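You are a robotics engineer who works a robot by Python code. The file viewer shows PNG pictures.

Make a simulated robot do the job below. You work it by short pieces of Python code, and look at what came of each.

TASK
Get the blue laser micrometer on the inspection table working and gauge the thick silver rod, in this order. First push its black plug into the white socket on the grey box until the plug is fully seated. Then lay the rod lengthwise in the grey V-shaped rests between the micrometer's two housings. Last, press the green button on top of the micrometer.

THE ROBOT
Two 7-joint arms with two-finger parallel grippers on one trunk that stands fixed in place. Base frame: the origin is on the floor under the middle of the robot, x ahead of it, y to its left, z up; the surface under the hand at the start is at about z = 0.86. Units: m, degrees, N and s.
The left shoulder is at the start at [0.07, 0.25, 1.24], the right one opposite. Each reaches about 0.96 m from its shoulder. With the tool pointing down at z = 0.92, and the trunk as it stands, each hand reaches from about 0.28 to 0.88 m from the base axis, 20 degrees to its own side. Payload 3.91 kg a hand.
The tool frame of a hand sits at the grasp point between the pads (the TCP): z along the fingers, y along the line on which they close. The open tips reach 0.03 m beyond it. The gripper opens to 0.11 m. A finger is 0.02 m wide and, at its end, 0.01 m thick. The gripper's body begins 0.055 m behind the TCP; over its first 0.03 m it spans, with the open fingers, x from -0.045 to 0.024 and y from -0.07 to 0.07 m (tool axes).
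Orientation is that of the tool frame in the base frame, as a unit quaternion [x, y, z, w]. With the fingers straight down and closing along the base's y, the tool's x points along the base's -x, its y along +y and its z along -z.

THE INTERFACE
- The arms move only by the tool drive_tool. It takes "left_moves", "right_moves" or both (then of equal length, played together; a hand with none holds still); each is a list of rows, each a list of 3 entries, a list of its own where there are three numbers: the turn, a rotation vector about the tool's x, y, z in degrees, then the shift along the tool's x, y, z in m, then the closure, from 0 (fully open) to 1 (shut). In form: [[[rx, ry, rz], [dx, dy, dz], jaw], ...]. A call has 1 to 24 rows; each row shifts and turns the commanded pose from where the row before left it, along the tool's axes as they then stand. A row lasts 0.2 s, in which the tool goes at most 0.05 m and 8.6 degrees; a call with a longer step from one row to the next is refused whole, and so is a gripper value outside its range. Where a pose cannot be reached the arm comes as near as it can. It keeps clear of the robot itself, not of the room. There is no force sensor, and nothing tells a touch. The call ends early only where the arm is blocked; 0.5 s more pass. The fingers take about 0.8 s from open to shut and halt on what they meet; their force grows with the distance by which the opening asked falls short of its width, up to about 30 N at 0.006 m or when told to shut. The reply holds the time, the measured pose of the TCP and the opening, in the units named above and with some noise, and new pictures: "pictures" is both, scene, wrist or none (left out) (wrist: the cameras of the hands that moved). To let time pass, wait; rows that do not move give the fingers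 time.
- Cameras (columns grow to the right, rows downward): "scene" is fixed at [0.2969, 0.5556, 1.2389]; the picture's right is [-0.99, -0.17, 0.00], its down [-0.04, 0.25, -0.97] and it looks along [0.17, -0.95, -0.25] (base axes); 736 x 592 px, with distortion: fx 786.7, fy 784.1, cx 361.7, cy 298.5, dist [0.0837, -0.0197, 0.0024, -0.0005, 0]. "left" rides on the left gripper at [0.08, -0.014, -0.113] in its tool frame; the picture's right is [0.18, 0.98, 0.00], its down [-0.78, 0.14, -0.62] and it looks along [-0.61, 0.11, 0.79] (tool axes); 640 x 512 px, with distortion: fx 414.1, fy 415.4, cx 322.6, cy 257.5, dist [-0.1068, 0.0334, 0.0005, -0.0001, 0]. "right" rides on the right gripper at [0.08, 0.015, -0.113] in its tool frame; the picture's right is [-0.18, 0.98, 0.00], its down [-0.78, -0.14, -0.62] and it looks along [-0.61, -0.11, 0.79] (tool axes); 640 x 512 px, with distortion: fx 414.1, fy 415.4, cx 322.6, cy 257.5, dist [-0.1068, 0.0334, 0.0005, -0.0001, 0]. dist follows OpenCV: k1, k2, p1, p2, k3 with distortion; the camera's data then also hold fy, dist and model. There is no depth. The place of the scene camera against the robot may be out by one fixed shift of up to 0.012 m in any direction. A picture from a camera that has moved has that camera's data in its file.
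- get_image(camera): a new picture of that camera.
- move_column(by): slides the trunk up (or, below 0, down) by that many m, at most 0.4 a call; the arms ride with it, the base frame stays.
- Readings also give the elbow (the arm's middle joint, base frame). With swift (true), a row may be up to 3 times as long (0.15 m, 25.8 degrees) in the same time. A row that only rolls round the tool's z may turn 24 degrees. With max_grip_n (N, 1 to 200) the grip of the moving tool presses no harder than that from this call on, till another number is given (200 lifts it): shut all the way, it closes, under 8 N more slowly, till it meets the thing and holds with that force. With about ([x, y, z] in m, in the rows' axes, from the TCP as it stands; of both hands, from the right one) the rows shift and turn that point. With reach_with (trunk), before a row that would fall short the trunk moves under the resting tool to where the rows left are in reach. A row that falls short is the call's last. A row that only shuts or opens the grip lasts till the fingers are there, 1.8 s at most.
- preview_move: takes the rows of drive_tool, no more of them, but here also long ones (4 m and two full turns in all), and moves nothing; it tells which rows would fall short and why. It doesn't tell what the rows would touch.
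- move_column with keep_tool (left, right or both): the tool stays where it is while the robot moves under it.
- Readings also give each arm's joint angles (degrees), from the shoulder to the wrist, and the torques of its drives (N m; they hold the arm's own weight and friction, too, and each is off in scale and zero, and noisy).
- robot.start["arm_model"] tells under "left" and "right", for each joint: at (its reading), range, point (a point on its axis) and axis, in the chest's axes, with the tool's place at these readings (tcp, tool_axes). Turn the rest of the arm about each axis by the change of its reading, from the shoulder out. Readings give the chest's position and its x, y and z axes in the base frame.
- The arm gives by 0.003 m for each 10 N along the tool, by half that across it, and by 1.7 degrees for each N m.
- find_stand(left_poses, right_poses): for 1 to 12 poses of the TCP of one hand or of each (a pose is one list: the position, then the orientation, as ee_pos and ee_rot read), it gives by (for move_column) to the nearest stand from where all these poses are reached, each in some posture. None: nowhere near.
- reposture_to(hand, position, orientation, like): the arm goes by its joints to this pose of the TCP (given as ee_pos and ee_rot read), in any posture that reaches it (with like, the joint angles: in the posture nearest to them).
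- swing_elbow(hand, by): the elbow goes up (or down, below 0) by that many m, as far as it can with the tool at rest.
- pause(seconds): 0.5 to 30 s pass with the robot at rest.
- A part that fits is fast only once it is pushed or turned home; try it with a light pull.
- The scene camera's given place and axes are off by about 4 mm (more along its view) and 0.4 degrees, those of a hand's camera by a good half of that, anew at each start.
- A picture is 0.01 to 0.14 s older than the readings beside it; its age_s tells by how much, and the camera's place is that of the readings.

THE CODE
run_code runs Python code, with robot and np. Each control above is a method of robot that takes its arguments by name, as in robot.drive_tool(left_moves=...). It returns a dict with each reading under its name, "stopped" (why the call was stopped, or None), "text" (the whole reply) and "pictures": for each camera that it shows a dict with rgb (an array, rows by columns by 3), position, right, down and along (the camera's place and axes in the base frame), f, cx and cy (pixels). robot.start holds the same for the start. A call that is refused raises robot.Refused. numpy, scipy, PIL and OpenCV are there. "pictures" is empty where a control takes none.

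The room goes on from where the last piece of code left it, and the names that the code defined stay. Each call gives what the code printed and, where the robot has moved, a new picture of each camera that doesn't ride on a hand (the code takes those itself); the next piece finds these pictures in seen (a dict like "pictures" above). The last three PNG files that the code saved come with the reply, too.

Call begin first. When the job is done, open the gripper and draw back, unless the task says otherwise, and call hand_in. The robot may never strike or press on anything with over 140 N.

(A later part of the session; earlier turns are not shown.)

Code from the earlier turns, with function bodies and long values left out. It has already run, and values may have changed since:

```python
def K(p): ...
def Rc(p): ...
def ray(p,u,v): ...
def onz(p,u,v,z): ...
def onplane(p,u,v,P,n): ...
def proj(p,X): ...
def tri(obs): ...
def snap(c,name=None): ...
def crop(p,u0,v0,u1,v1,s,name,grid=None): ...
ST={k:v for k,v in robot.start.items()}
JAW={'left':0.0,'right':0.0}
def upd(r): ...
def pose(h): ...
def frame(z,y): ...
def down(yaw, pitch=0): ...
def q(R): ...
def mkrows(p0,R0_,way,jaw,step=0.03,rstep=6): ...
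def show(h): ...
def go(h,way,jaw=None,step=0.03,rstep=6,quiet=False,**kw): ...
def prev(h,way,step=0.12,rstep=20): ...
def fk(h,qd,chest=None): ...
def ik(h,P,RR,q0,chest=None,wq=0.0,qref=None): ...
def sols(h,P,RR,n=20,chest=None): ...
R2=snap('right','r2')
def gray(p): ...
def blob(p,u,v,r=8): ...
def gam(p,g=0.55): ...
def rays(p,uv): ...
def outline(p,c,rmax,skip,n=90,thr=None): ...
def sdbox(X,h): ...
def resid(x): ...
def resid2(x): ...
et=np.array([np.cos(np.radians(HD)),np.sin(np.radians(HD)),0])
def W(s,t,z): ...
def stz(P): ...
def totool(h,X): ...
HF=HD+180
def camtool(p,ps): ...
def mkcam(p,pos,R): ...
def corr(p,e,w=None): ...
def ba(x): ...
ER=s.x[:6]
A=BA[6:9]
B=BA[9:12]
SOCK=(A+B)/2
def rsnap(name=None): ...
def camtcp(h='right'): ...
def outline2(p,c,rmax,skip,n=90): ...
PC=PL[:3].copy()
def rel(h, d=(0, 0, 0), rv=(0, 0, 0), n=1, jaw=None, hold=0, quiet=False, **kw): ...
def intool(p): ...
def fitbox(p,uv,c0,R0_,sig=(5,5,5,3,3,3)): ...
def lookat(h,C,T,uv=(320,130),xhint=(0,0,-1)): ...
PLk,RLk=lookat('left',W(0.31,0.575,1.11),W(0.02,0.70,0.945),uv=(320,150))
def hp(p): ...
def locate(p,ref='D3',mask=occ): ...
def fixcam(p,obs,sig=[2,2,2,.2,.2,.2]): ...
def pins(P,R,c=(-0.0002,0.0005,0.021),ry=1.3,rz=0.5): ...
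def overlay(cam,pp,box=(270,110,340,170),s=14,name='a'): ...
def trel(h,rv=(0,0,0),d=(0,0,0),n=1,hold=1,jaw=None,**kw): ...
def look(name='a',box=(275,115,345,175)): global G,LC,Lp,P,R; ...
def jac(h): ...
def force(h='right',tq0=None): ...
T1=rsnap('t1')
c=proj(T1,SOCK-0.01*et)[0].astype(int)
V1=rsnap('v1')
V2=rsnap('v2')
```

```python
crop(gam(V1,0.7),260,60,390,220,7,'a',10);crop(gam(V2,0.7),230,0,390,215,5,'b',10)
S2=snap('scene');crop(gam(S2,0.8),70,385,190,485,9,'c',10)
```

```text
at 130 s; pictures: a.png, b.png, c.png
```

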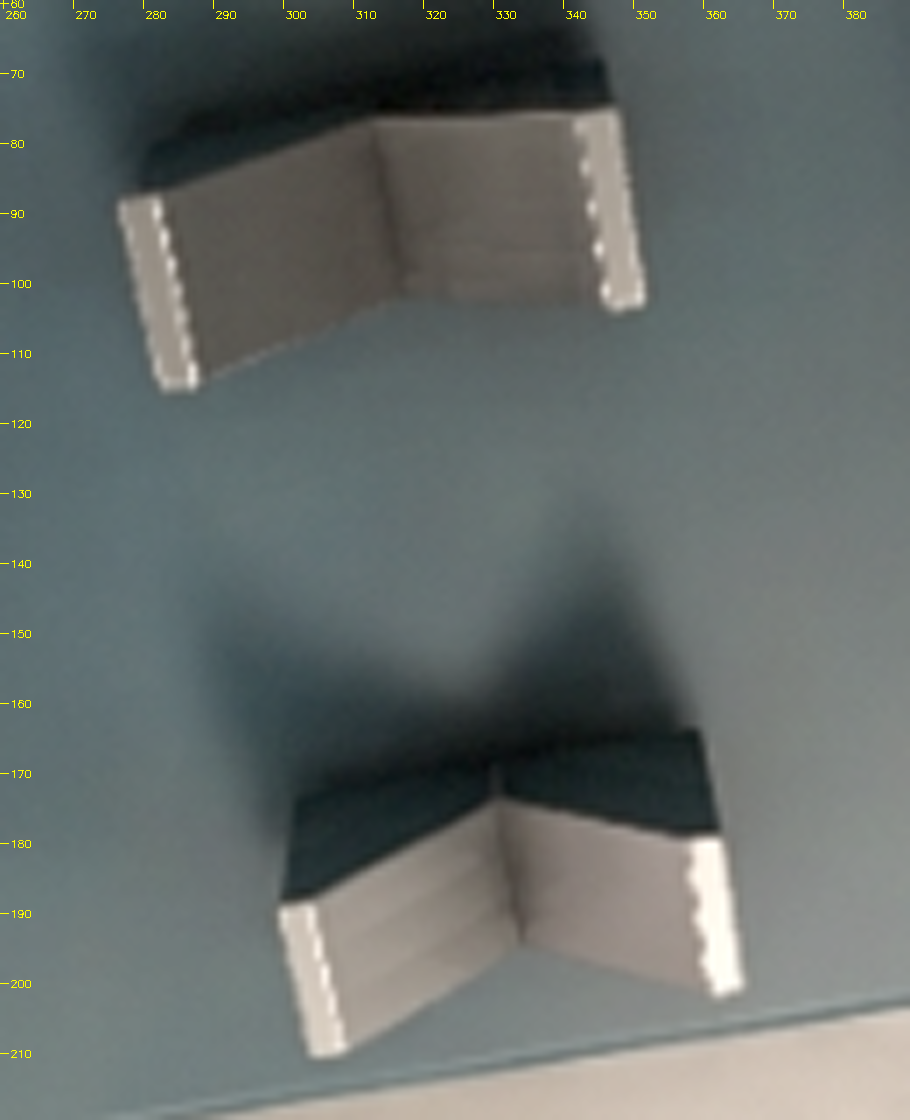

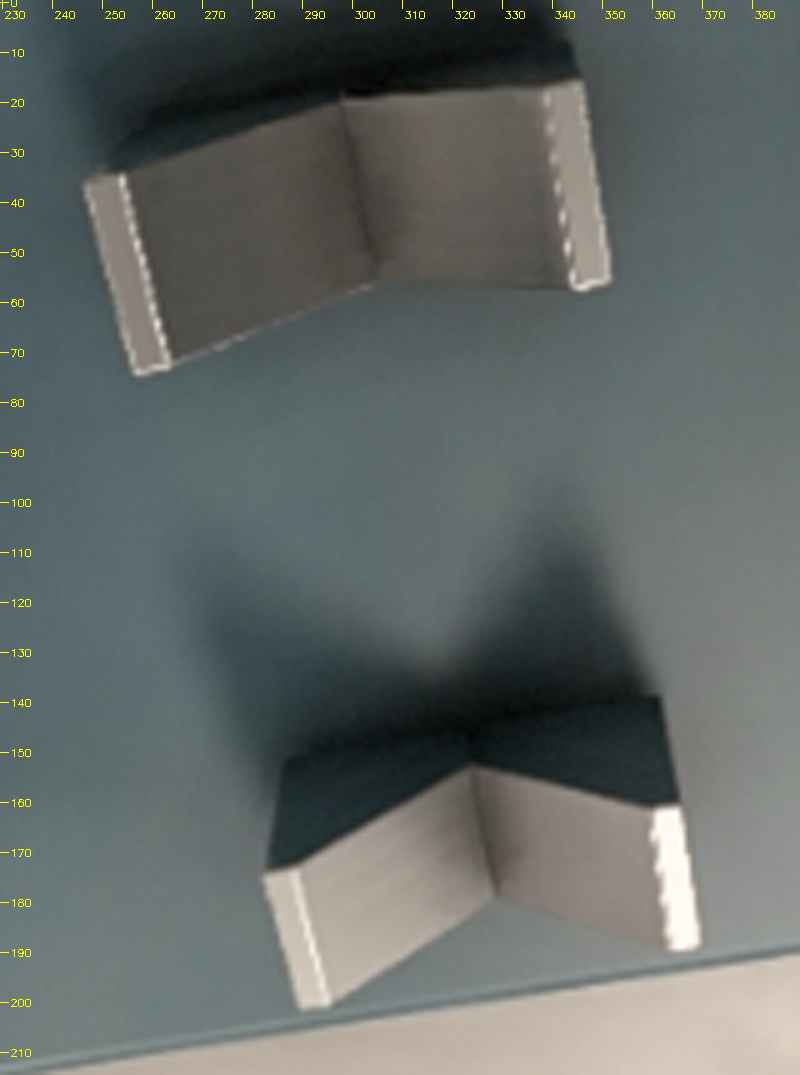

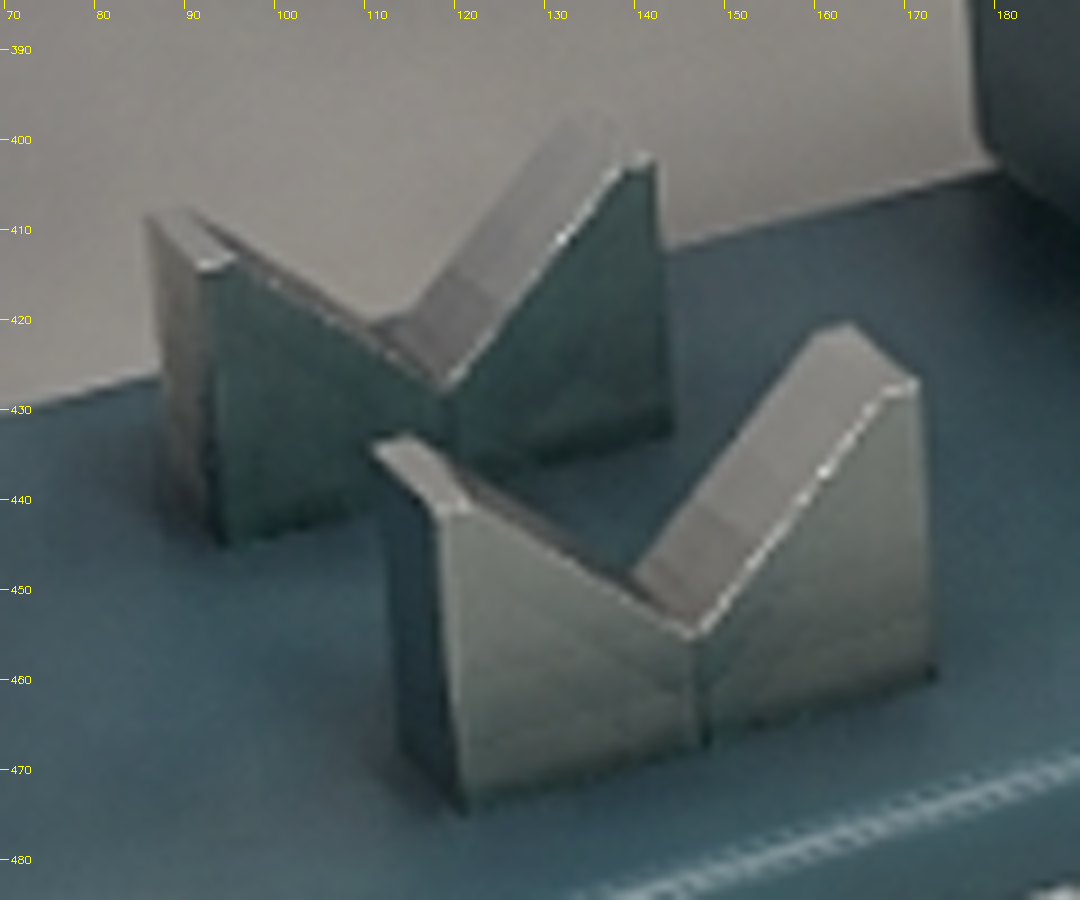

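```python
PT={'farL':[(V1,282.5,115.5),(V2,256.5,74.5),(S2,91.5,414.3)],
'farR':[(V1,351.8,103.3),(V2,351.7,56.3),(S2,142.3,402)],
'farV':[(V1,317,102),(V2,304.5,56.5),(S2,119,428)],
'nearL':[(V1,304,210.5),(V2,289.5,201.5),(S2,118.5,441.7)],
'nearR':[(V1,365.8,201.3),(V2,369.6,189),(S2,171.7,427)],
'nearV':[(V1,334,194.5),(V2,329,178.5),(S2,147,455)],
'nearLb':[(V1,299.3,188.7),(V2,282,174),(S2,110.8,434.3)],
'nearRb':[(V1,362.5,179.2),(V2,365.6,160.5),(S2,164,420.3)],
'farLb':[(V1,276.3,88.3),(V2,246.3,35.3),(S2,85.5,408.5)],
}
for k,o in PT.items():
    X,e=tri(o[:2]);X2,e2=tri(o);print(k,stz(X),e,stz(X2),e2)
SC,w=fixcam(S2,[(A,(342.97,309.25),.2),(B,(331.6,311.45),.2),(PC,(98.3,388.5),1.)]+[(tri(o[:2])[0],o[2][1:],1.5) for o in PT.values()],sig=[6,6,6,.4,.4,.4]);print(w)
VP={}
for k,o in PT.items():
    X,e=tri(o[:2]+[(SC,)+o[2][1:]]);VP[k]=X;print(k,stz(X),e)
btn=tri([(V1,540,124),(SC,232,313.5),(corr(R2,ER),397,10.5)]);print('button',stz(btn[0]),btn[1])
print('base top',stz(onplane(SC,121,475,VP['nearL'],et)),stz(onplane(SC,173.5,460,VP['nearR'],et)))
for nm,uv in dict(Rh1=(457,5),Rh2=(468,150),Lh1=(146,66),Lh2=(180,170)).items(): print(nm,stz(onz(V1,*uv,1.0)))
print('Rh top corner',stz(tri([(V1,471,212),(SC,222,347)])[0]),'Lh',stz(tri([(V1,203,254),(SC,37,384)])[0]))
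```

```text
farL [0.3979 0.5799 0.9347] [0.0006 0.0006] [0.3987 0.5784 0.928 ] [0.0007 0.0008 0.0007]
farR [0.3455 0.5623 0.8531] [0.0002 0.0002] [0.3468 0.5785 0.9287] [0.0006 0.0007 0.0003]
farV [0.3746 0.5756 0.8897] [0.0009 0.0009] [0.3729 0.5788 0.9063] [0.0009 0.0011 0.0008]
nearL [0.3954 0.5085 0.9481] [0.0001 0.0001] [0.3985 0.4982 0.9282] [0.0008 0.001  0.0008]
nearR [0.3471 0.5057 0.9429] [0.0005 0.0005] [0.3467 0.4986 0.9292] [0.0006 0.0007 0.0001]
nearV [0.3714 0.509  0.9278] [0. 0.] [0.3725 0.4991 0.9071] [0.0006 0.0006 0.0006]
nearLb [0.3942 0.5303 0.9556] [0.0002 0.0002] [0.3987 0.5183 0.9284] [0.0009 0.001  0.0004]
nearRb [0.3474 0.5268 0.9483] [0.0005 0.0005] [0.3469 0.5184 0.9292] [0.0006 0.0007 0.0003]
farLb [0.3992 0.5985 0.9278] [0.0006 0.0006] [0.3989 0.5984 0.9276] [0.0006 0.0008 0.0008]
[-14.6628   1.05    59.7158   2.7034   1.535    1.0762]
farL [0.3991 0.5797 0.9325] [0.0011 0.001  0.0017]
farR [0.3474 0.5797 0.9335] [0.0008 0.0006 0.0005]
farV [0.3735 0.5797 0.9098] [0.001  0.0009 0.0007]
nearL [0.3977 0.5017 0.9349] [0.0005 0.0005 0.0001]
nearR [0.3463 0.5019 0.9359] [0.0005 0.0011 0.0014]
nearV [0.372  0.5018 0.9128] [0.0006 0.0006 0.0008]
nearLb [0.3982 0.5212 0.9346] [0.0009 0.0007 0.0007]
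nearRb [0.3467 0.521  0.9356] [0.0005 0.001  0.001 ]
farLb [0.3995 0.5993 0.9313] [0.0012 0.0011 0.002 ]
button [0.2454 0.5728 1.0172] [0.0023 0.0014 0.0015]
base top [0.3974 0.5017 0.899 ] [0.3447 0.5019 0.8991]
Rh1 [0.2872 0.6357 1.    ]
Rh2 [0.2826 0.5567 1.    ]
Lh1 [0.4565 0.6362 1.    ]
Lh2 [0.4583 0.5744 1.    ]
Rh top corner [0.2819 0.5166 1.004 ] Lh [0.4614 0.5156 1.005 ]
at 130 s; pictures: none, as the robot has not moved
```

```python
VP={k:tri(o)[0] for k,o in PT.items()}
go('right',[(W(0.365,0.545,1.10),down(HF,0)),(W(0.115,0.47,1.10),down(HF,0)),(W(0.115,0.43,1.03),down(HF,-8))])
Q1=rsnap('q1')
```

```text
right pos [ 0.3854 -0.2269  1.03  ] z [ 0.0991 -0.0995 -0.9901] y [-0.7091 -0.7051 -0.0001] w 0.11 
   q [77.5, 56.3, -79.8, 141.0, 79.0, -100.2, -51.7] elb [0.3017, -0.5728, 1.1871] tq [15.2, 3.56, 6.95, 0.44, -0.26, -0.2, -0.06] chest [0.0052, -0.0, 1.2363]
   err [ 0.0008 -0.0028  0.    ] [-0.0493 -0.0535  0.04  ]
at 134 s; pictures: scene, q1.png
```

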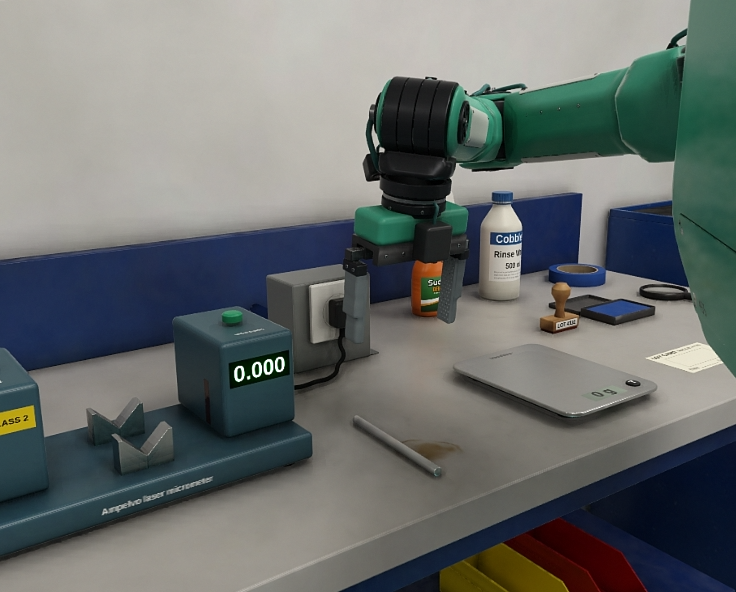

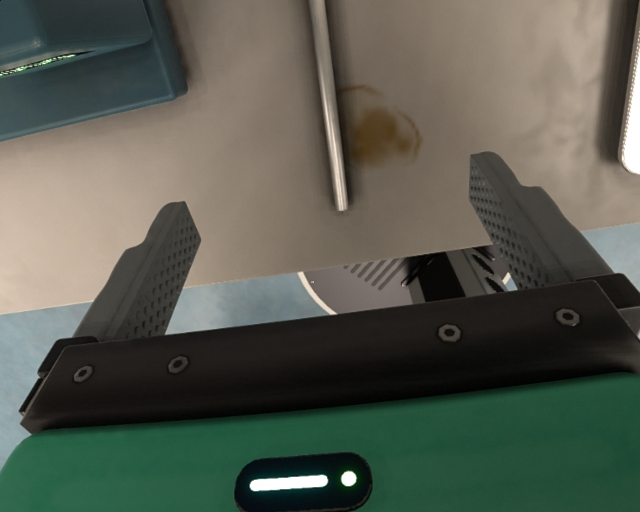

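```python
go('right',[(W(0.115,0.465,1.02),down(HF,-12))])
Q2=rsnap('q2')
crop(gam(Q2,0.8),270,10,400,290,4,'a',10);S2=snap('scene');crop(S2,340,400,460,490,8,'b',10)
```

```text
right pos [ 0.4084 -0.2479  1.0204] z [ 0.1476 -0.1476 -0.978 ] y [-0.7094 -0.7049 -0.0007] w 0.11 
   q [76.8, 58.2, -81.4, 138.9, 73.3, -100.3, -56.0] elb [0.2913, -0.5779, 1.1887] tq [16.47, 2.8, 7.43, 0.66, -0.27, -0.32, 0.1] chest [0.0053, -0.0, 1.2363]
   err [-0.0009  0.001   0.0004] [-0.0068 -0.0607  0.0175]
at 135 s; pictures: scene, q2.png, a.png, b.png
```

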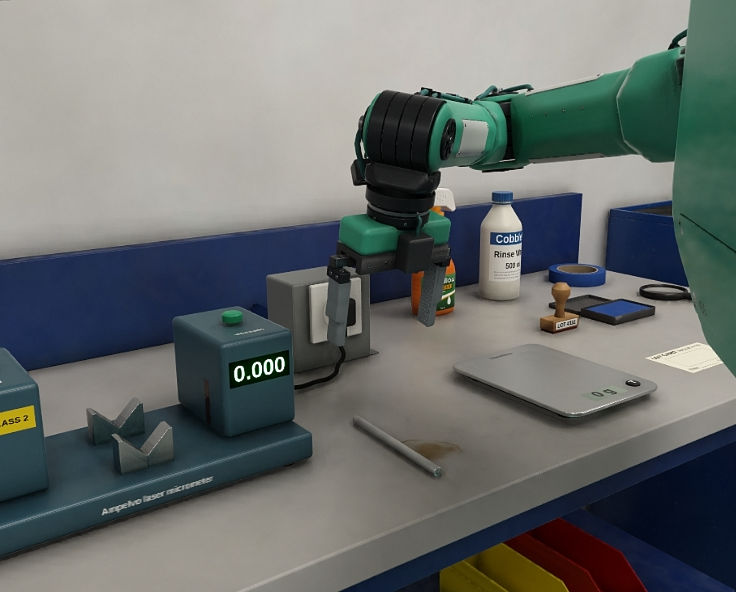

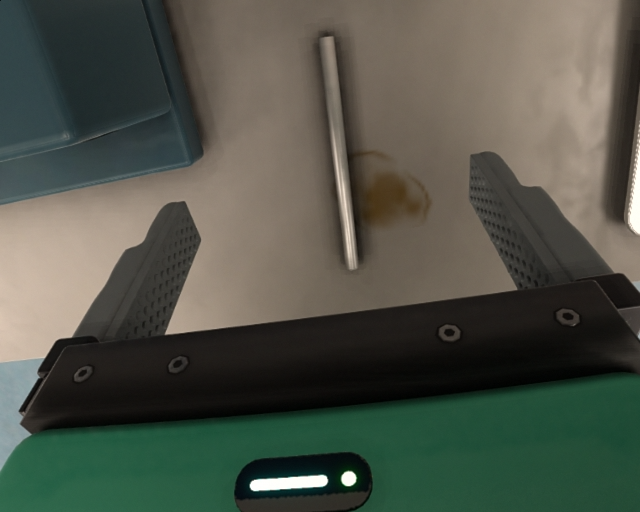

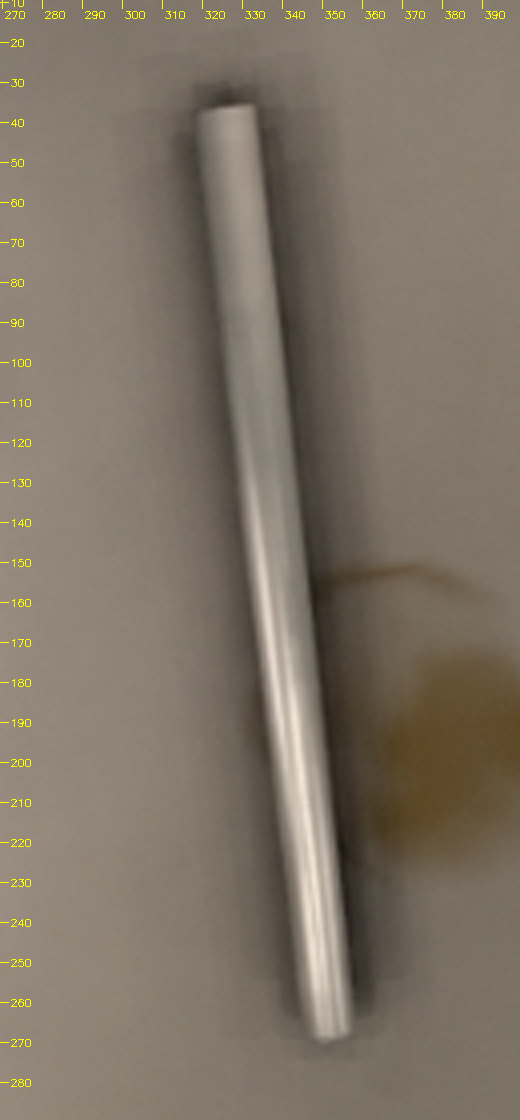

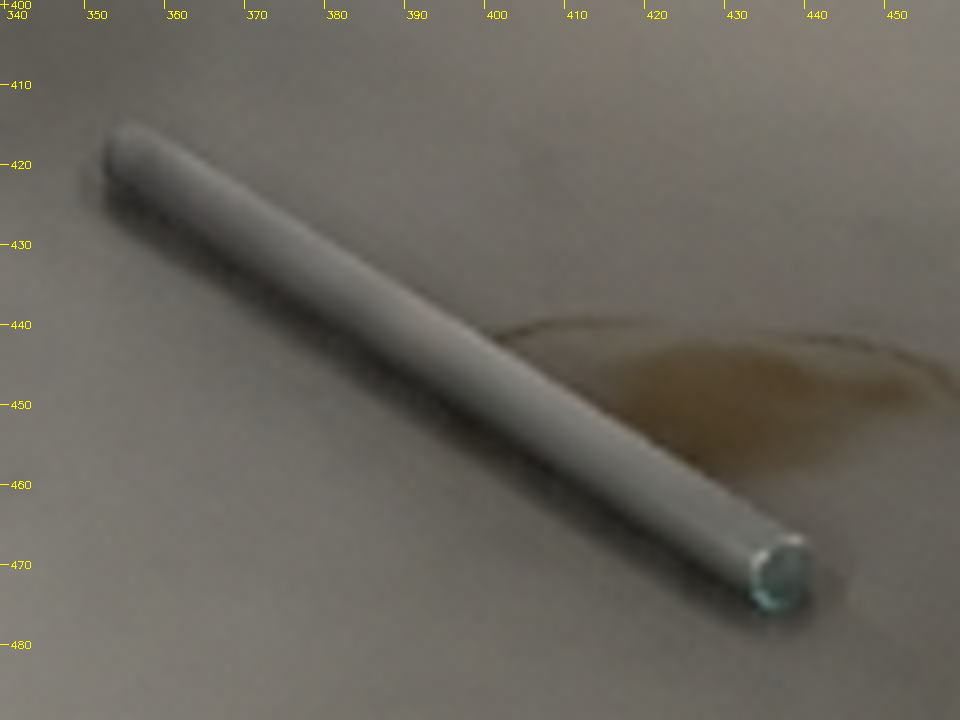

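```python
SC,w=fixcam(S2,[(A,(342.97,309.25),.2),(B,(331.6,311.45),.2),(PC,(98.3,388.5),1.)],sig=[4,4,4,.3,.3,.3]);print(w)
E1,e1=tri([(Q2,326,36.5),(SC,356,419.8),(corr(R2,ER),230.5,19)]);E2,e2=tri([(Q2,351.8,267.3),(SC,437,471.3),(Q1,341.6,209.3)])
print(stz(E1),e1,stz(E2),e2,np.linalg.norm(E1-E2))
for z in (0.866,0.868):
    a=onz(Q2,326,36.5,z);b=onz(Q2,351.8,267.3,z);print(stz(a),stz(b),np.linalg.norm(a-b),'dia',np.linalg.norm(onz(Q2,318.7,37.3,z)-onz(Q2,333.3,35.6,z)))
print({k:stz(tri(o[:2]+[(SC,)+o[2][1:]])[0]) for k,o in PT.items()})
btn=tri([(V1,540,124),(SC,232,313.5),(corr(R2,ER),397,10.5)]);print('button',stz(btn[0]),btn[1])
print('base top',stz(onplane(SC,121,475,VP['nearL'],et)))
```

```text
[ 0.8702 -1.4477  0.2054  0.2216 -0.4321 -0.1074]
[0.109  0.5335 0.8635] [0.0013 0.001  0.0007] [0.1171 0.3741 0.8658] [0.0018 0.0027 0.0012] 0.15968915979379297
[0.1085 0.5322 0.866 ] [0.1162 0.3725 0.866 ] 0.15990833091246975 dia 0.009016328200539105
[0.1085 0.5321 0.868 ] [0.1161 0.3736 0.868 ] 0.15877008864527997 dia 0.008952149143737303
{'farL': array([0.399 , 0.5787, 0.9291]), 'farR': array([0.3472, 0.5788, 0.9295]), 'farV': array([0.3733, 0.5791, 0.9072]), 'nearL': array([0.3988, 0.4988, 0.9291]), 'nearR': array([0.3472, 0.4991, 0.9298]), 'nearV': array([0.373 , 0.4997, 0.9079]), 'nearLb': array([0.399 , 0.5188, 0.9293]), 'nearRb': array([0.3473, 0.5188, 0.9299]), 'farLb': array([0.3991, 0.5987, 0.9287])}
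button [0.2452 0.5715 1.01  ] [0.0018 0.0007 0.0016]
base top [0.3993 0.4982 0.896 ]
at 135 s; pictures: none, as the robot has not moved
```

```python
Pv,Rv=lookat('left',[0.50,0.12,1.38],[0.20,-0.50,0.87],uv=(320,130))
prev('left',[(Pv,Rv)]);print(Pv)
Pv2,Rv2=lookat('left',[0.55,0.14,1.42],[0.80,-0.15,0.87],uv=(320,130))
prev('left',[(Pv2,Rv2)]);print(Pv2)
```

```text
every row is in reach
[0.4508 0.0006 1.3283]
every row is in reach
[0.6248 0.0651 1.3298]
at 135 s; pictures: scene
```

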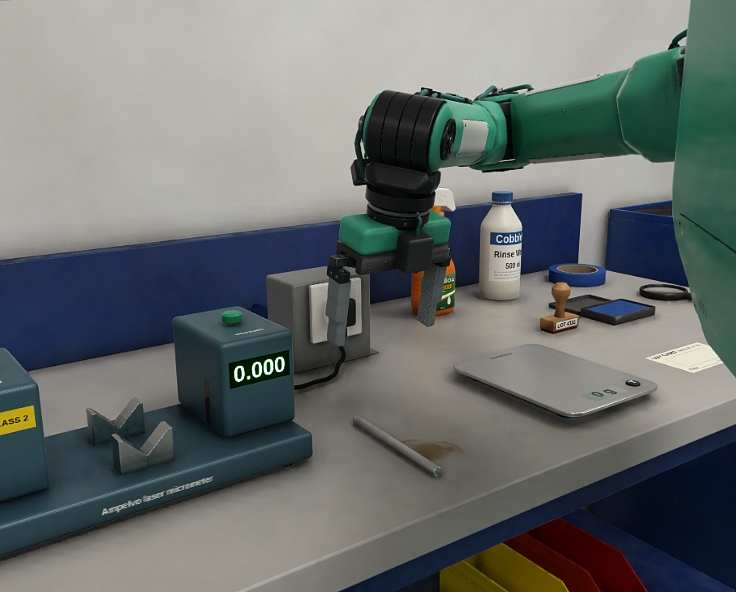

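```python
go('left',[(Pv2,Rv2)],quiet=True);O2=snap('left','o2')
go('left',[(Pv+[0.02,0.03,0.0],Rv)]);O1=snap('left','o1')
go('left',[([0.60,0.18,1.34],down(0,0))])
```

```text
left pos [0.4713 0.0333 1.3273] z [-0.2903 -0.4677 -0.8348] y [ 0.8839 -0.4653 -0.0467] w 0.1102 
   q [99.2, 29.1, -63.4, 99.0, 127.8, -94.1, -34.6] elb [0.4229, 0.4304, 1.3051] tq [21.62, 0.8, 6.19, -0.82, 0.39, 0.34, -0.12] chest [0.0049, -0.0009, 1.2377]
   err [ 0.0005  0.0027 -0.001 ] [-0.2618 -0.0741 -0.0696]
left pos [0.5972 0.1786 1.3384] z [ 0.002  0.    -1.   ] y [-0.008  1.    -0.   ] w 0.1102 
   q [122.4, 33.0, -95.2, 83.3, 115.7, -105.3, 53.1] elb [0.365, 0.453, 1.4262] tq [21.77, -2.55, 5.7, -1.34, -0.08, -0.19, -0.03] chest [0.0032, -0.0005, 1.24]
   err [-0.0028 -0.0014 -0.0016] [ 0.     -0.1146  0.4584]
at 145 s; pictures: scene, o2.png, o1.png
```

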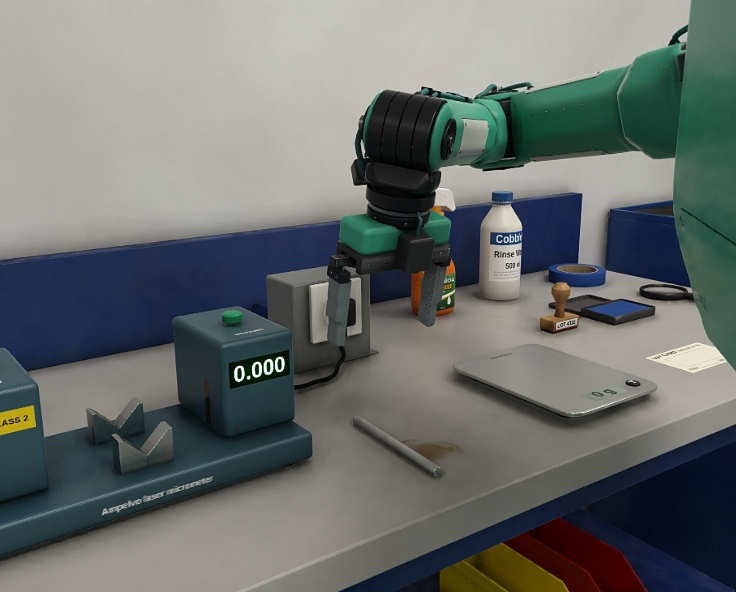

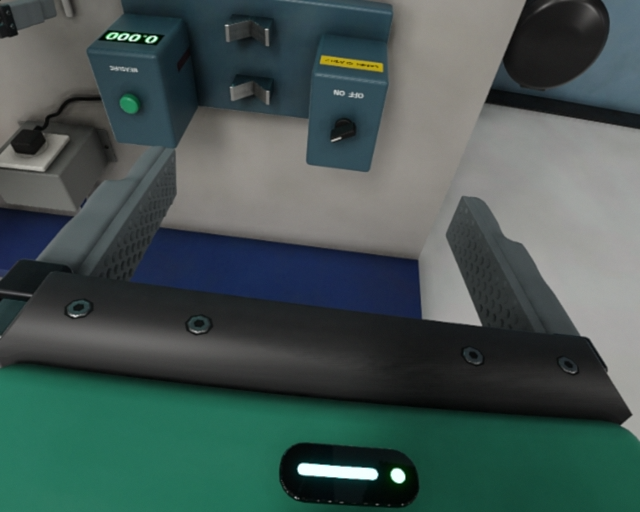

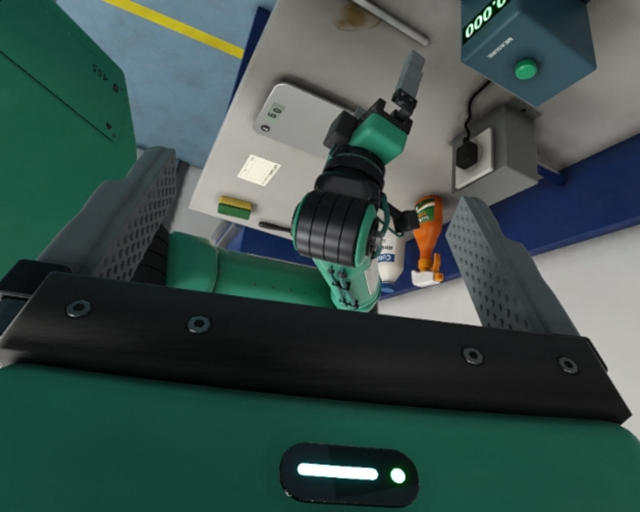

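```python
RC=W(0.1124,0.4525,0.866);RR_=down(HF-2.76,0)
go('right',[(RC+[0,0,0.10],RR_),(RC+[0,0,0.05],RR_)],jaw=0.62,step=0.02,rstep=4)
Q3=rsnap('q3');print(camtcp()[0],proj(Q3,[W(0.1162,0.3725,.866),RC,W(0.1085,0.5322,.866)]))
crop(gam(Q3,0.8),230,0,430,330,3,'a',10)
```

```text
right pos [ 0.4003 -0.2421  0.9154] z [-0.0016 -0.0037 -1.    ] y [-0.742  -0.6704  0.0037] w 0.0415 
   q [63.8, 60.0, -85.4, 131.7, 67.9, -85.3, -60.0] elb [0.2664, -0.5858, 1.1442] tq [15.04, 4.99, 6.89, 2.61, -0.22, -0.02, 0.07] chest [0.0035, -0.0005, 1.24]
   err [ 0.0017 -0.0002 -0.0006] [-0.2094  0.0931  0.0583]
[ 0.4019 -0.243   0.9156] [[353.9692 309.904 ]
 [329.3814 179.8665]
 [288.9252 -30.9586]]
at 147 s; pictures: scene, q3.png, a.png
```

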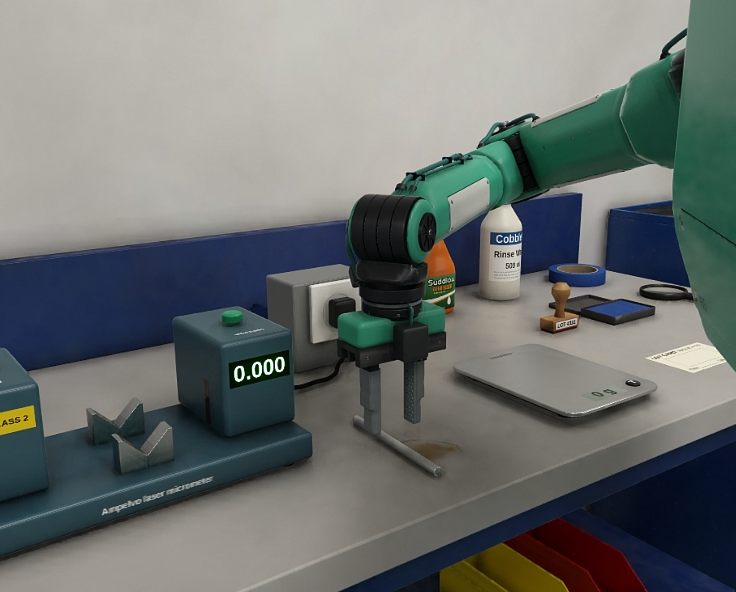

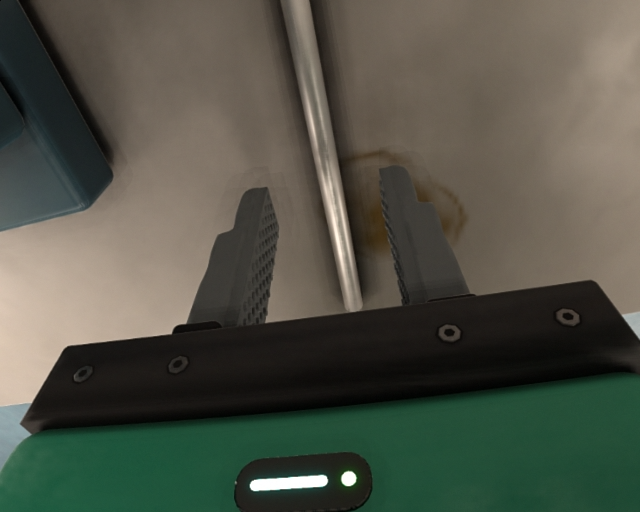

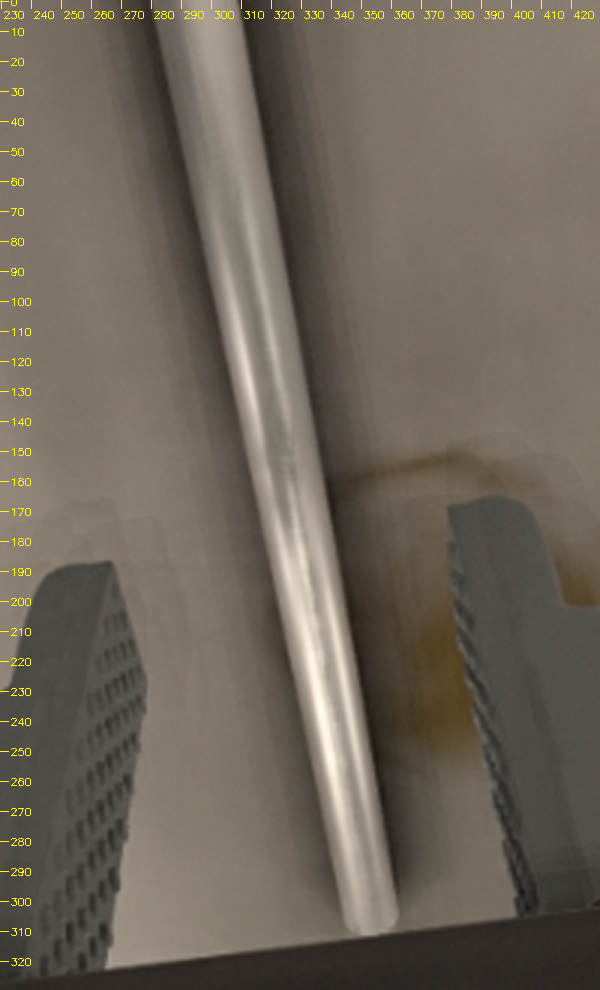

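```python
Pc,_=camtcp();Pm=(Pc+pose('right')[0])/2
rel('right',np.r_[(RC-Pm)[:2],0.897-Pm[2]],n=4,hold=2)
tq=np.array(ST['right_joint torques'])
def feat(p):
    g=gray(p);return g[140:260,345:385]
log=[]
for i in range(4):
    rel('right',[0,0,-0.0015],n=1,hold=2,quiet=True)
    p=rsnap('q4');log.append(p)
    print(i,'z read',pose('right')[0][2],'cam',camtcp()[0][2],'F',force('right',tq))
S=snap('scene');crop(S,340,380,460,490,8,'b',10)
```

```text
right pos [ 0.3969 -0.2407  0.897 ] z [-0.0008 -0.0018 -1.    ] y [-0.742  -0.6704  0.0018] w 0.0415 
   q [61.9, 59.5, -86.5, 131.1, 65.4, -83.9, -59.6] elb [0.2648, -0.5881, 1.1373] tq [15.53, 5.4, 7.56, 3.96, -0.1, 0.01, 0.05] chest [0.0034, -0.0005, 1.24]
0 z read 0.8967 cam 0.8955676347210422 F [ 1.0217 -1.3222 -0.9657]
1 z read 0.8952 cam 0.8954901544175389 F [-0.1227 -0.2967 -1.5395]
2 z read 0.8939 cam 0.8930487547938037 F [ 1.3543  1.3037 -2.4383]
3 z read 0.8922 cam 0.8910454216461563 F [ 0.9398 -1.0876 -0.7679]
at 151 s; pictures: scene, q4.png, b.png
```

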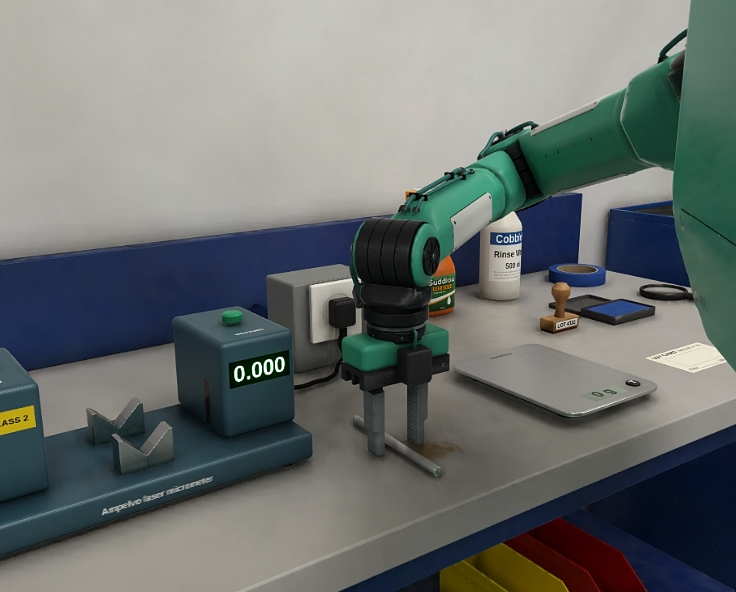

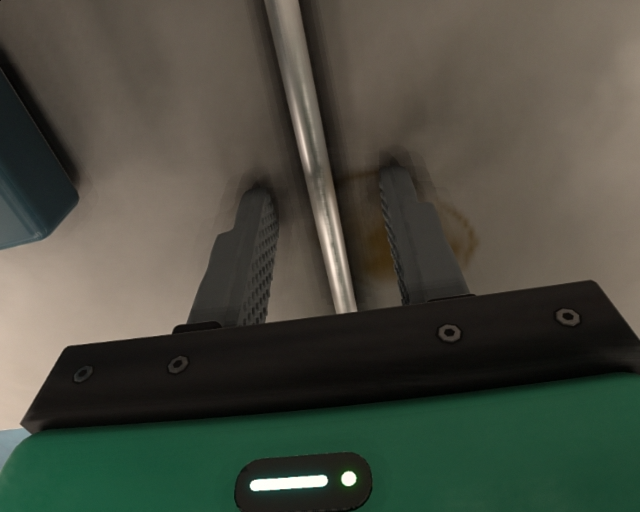

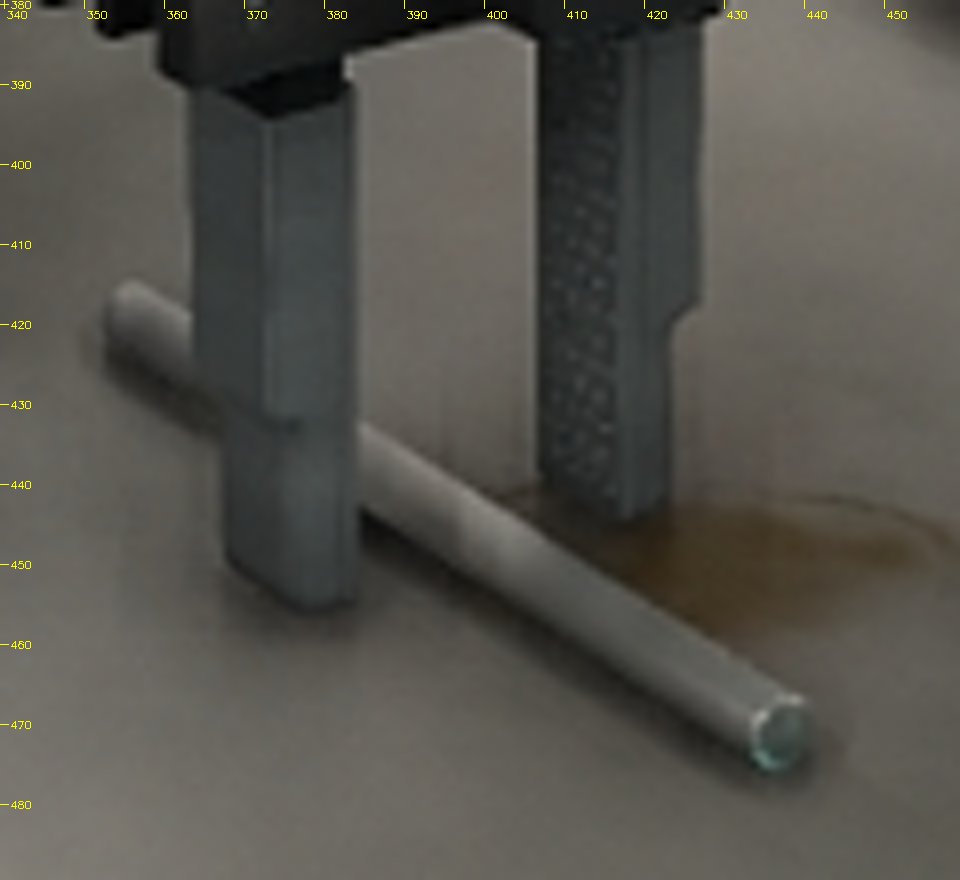

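```python
trel('right',d=(0,-0.0018,0.0015),n=1,hold=3)
p=rsnap('q4');print('z read',pose('right')[0][2],'cam',camtcp()[0][2],'F',force('right',tq))
S=snap('scene');crop(S,340,380,460,490,8,'b',10)
```

```text
z read 0.8911 cam 0.8900791942055796 F [ 0.3066 -0.9699 -2.5502]
at 152 s; pictures: scene, q4.png, b.png
```

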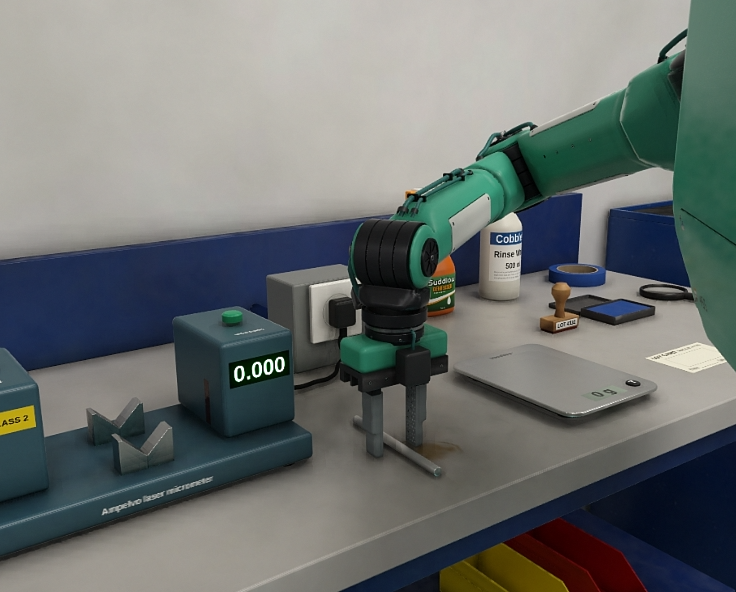

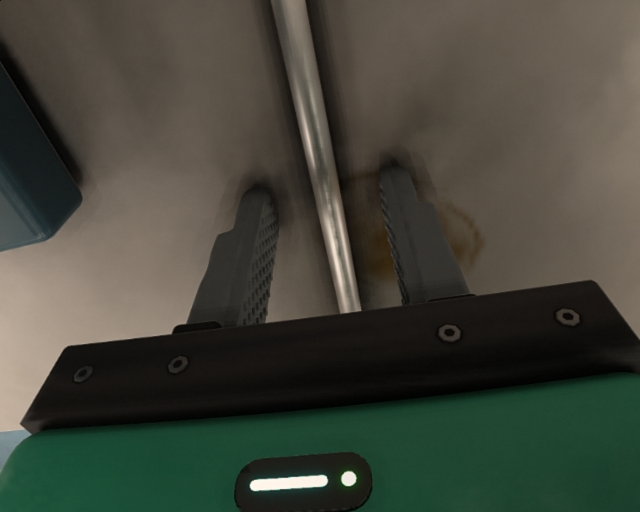

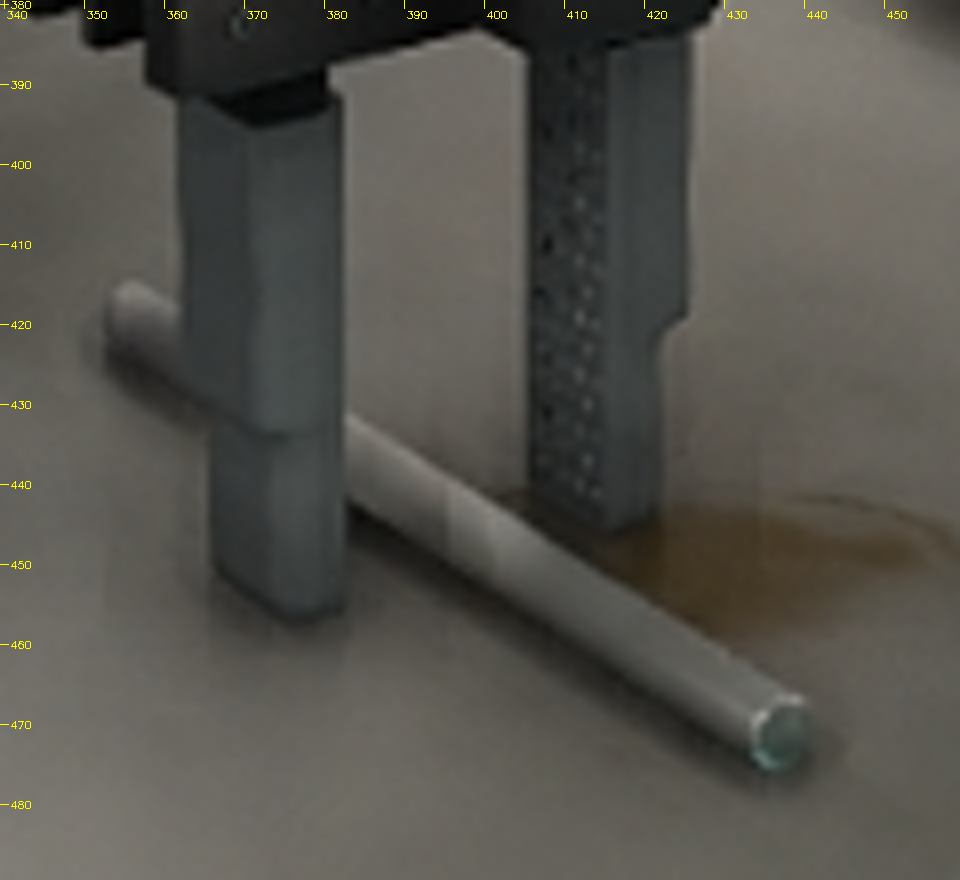

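```python
rows=[[[0,0,0],[0,0,0],j] for j in (0.68,0.74,0.8,0.85,0.89,0.93,1.0,1.0)]
r=upd(robot.drive_tool(right_moves=rows,pictures='none'));JAW['right']=1.0;show('right');print(force('right',tq))
rel('right',[0,0,0.03],n=5,hold=1)
Q5=rsnap('q5');S5=snap('scene');crop(S5,340,360,460,470,8,'b',10)
```

```text
right pos [ 0.3977 -0.2394  0.8914] z [-0.0018  0.0008 -1.    ] y [-0.7408 -0.6718  0.0008] w 0.0089 
   q [61.2, 59.2, -86.7, 130.3, 64.7, -83.2, -59.9] elb [0.2655, -0.5827, 1.1328] tq [13.89, 7.13, 7.03, 2.84, 0.06, -0.16, 0.05] chest [0.0032, -0.0002, 1.24]
[-0.3236 -3.1621 -3.0055]
right pos [ 0.3981 -0.2412  0.9206] z [-0.0037  0.0016 -1.    ] y [-0.7408 -0.6718  0.0016] w 0.0089 
   q [63.6, 60.0, -84.6, 132.3, 68.6, -85.9, -59.7] elb [0.2639, -0.5852, 1.1436] tq [15.82, 5.57, 7.65, 2.8, -0.14, -0.24, 0.11] chest [0.0034, -0.0006, 1.24]
at 156 s; pictures: scene, q5.png, b.png
```

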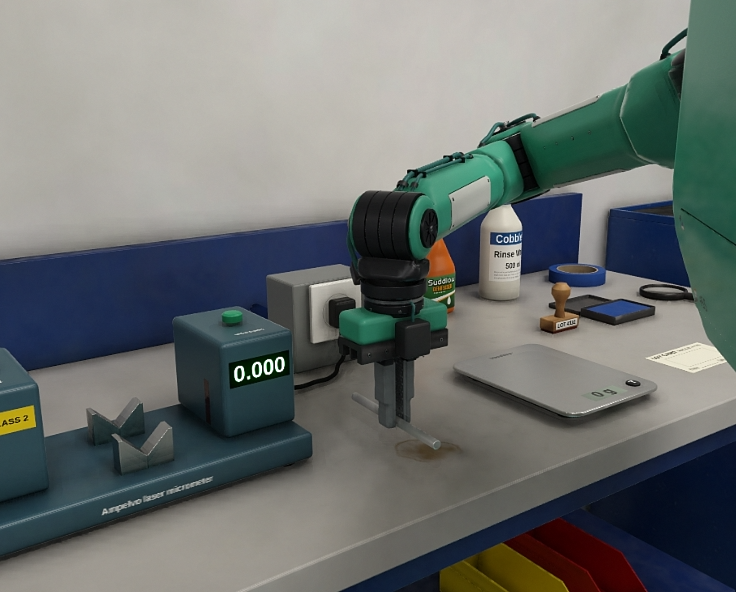

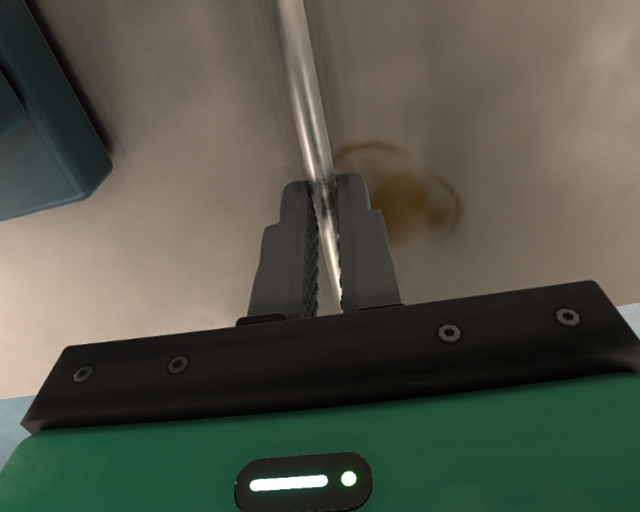

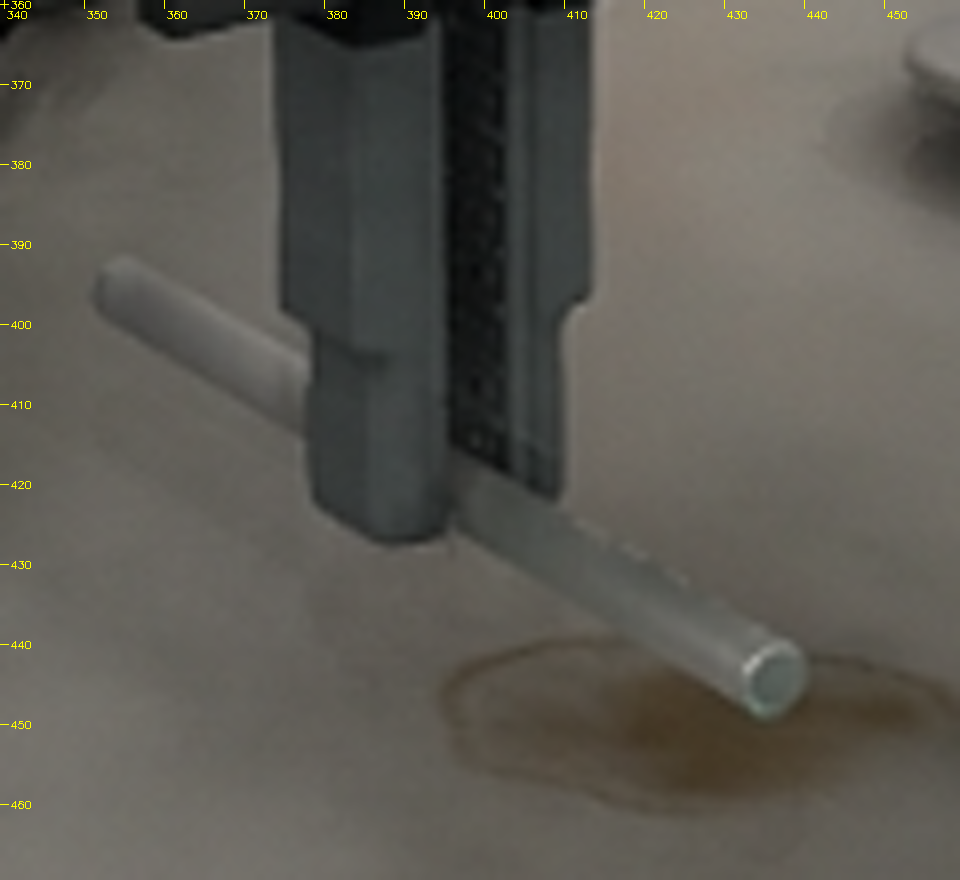

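```python
RV=down(HF+0.2,0)
go('right',[(W(0.1124,0.4525,1.085),RV),(W(0.373,0.549,1.085),RV)],step=0.02,rstep=3)
go('right',[(W(0.373,0.549,1.03),RV)],step=0.015,rstep=3)
Q6=rsnap('q6');print(stz(camtcp()[0]))
```

```text
right pos [ 0.6533 -0.1251  1.0843] z [ 0.0029 -0.0034 -1.    ] y [-0.7061 -0.7081  0.0003] w 0.0089 
   q [85.4, 27.9, -77.4, 86.1, 84.8, -100.0, -77.7] elb [0.4311, -0.4164, 1.2136] tq [27.13, 1.19, 10.54, 0.03, -0.13, -0.04, 0.09] chest [0.0059, -0.0004, 1.239]
   err [ 0.0018  0.0016 -0.0007] [-0.1936 -0.1679  0.0776]
right pos [ 0.6511 -0.1277  1.0301] z [ 0.0029 -0.0034 -1.    ] y [-0.7061 -0.7081  0.0003] w 0.0089 
   q [81.3, 28.7, -79.6, 86.7, 81.6, -95.6, -78.1] elb [0.4254, -0.4255, 1.1919] tq [27.61, 1.48, 10.09, 1.09, -0.18, -0.03, 0.03] chest [0.007, -0.001, 1.2398]
   err [-0.0004 -0.001   0.0001] [-0.1936 -0.1679  0.0776]
[0.3732 0.5507 1.0313]
at 163 s; pictures: scene, q6.png
```

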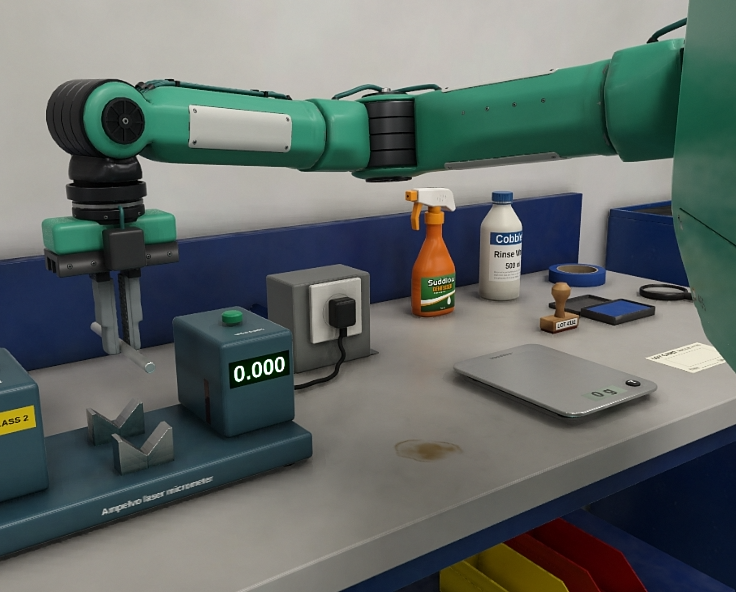

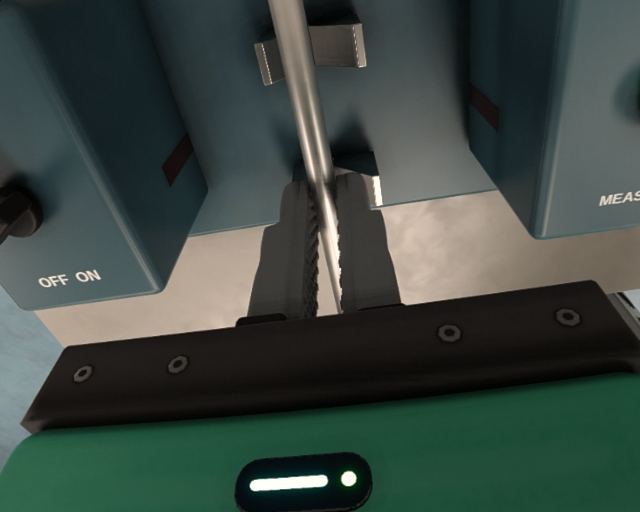

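```python
print(proj(Q6,[VP['farL'],VP['farR'],VP['nearR']]))
rel('right',-0.001*et+[0,0,0.955-1.0307],n=7,hold=2)
Q7=rsnap('q7');print(stz(camtcp()[0]));print(proj(Q7,[VP['farL'],VP['farR'],VP['farV'],VP['nearR']]))
S=snap('scene');crop(gam(S,.8),60,360,200,485,8,'b',10)
tq=np.array(ST['right_joint torques'])
```

```text
[[265.1456  86.2879]
 [366.914   67.5474]
 [382.6707 205.6099]]
right pos [ 0.6476 -0.1261  0.9541] z [ 0.0029 -0.0034 -1.    ] y [-0.7061 -0.7081  0.0003] w 0.0089 
   q [75.3, 28.4, -81.8, 85.4, 76.7, -89.9, -78.9] elb [0.4199, -0.4236, 1.1508] tq [28.05, 1.61, 10.68, 0.65, -0.17, -0.16, 0.07] chest [0.0068, -0.0009, 1.2398]
[0.3731 0.5479 0.9549]
[[237.9461 137.5935]
 [385.437  112.1397]
 [311.0382 104.152 ]
 [401.1426 287.8338]]
at 165 s; pictures: scene, q7.png, b.png
```

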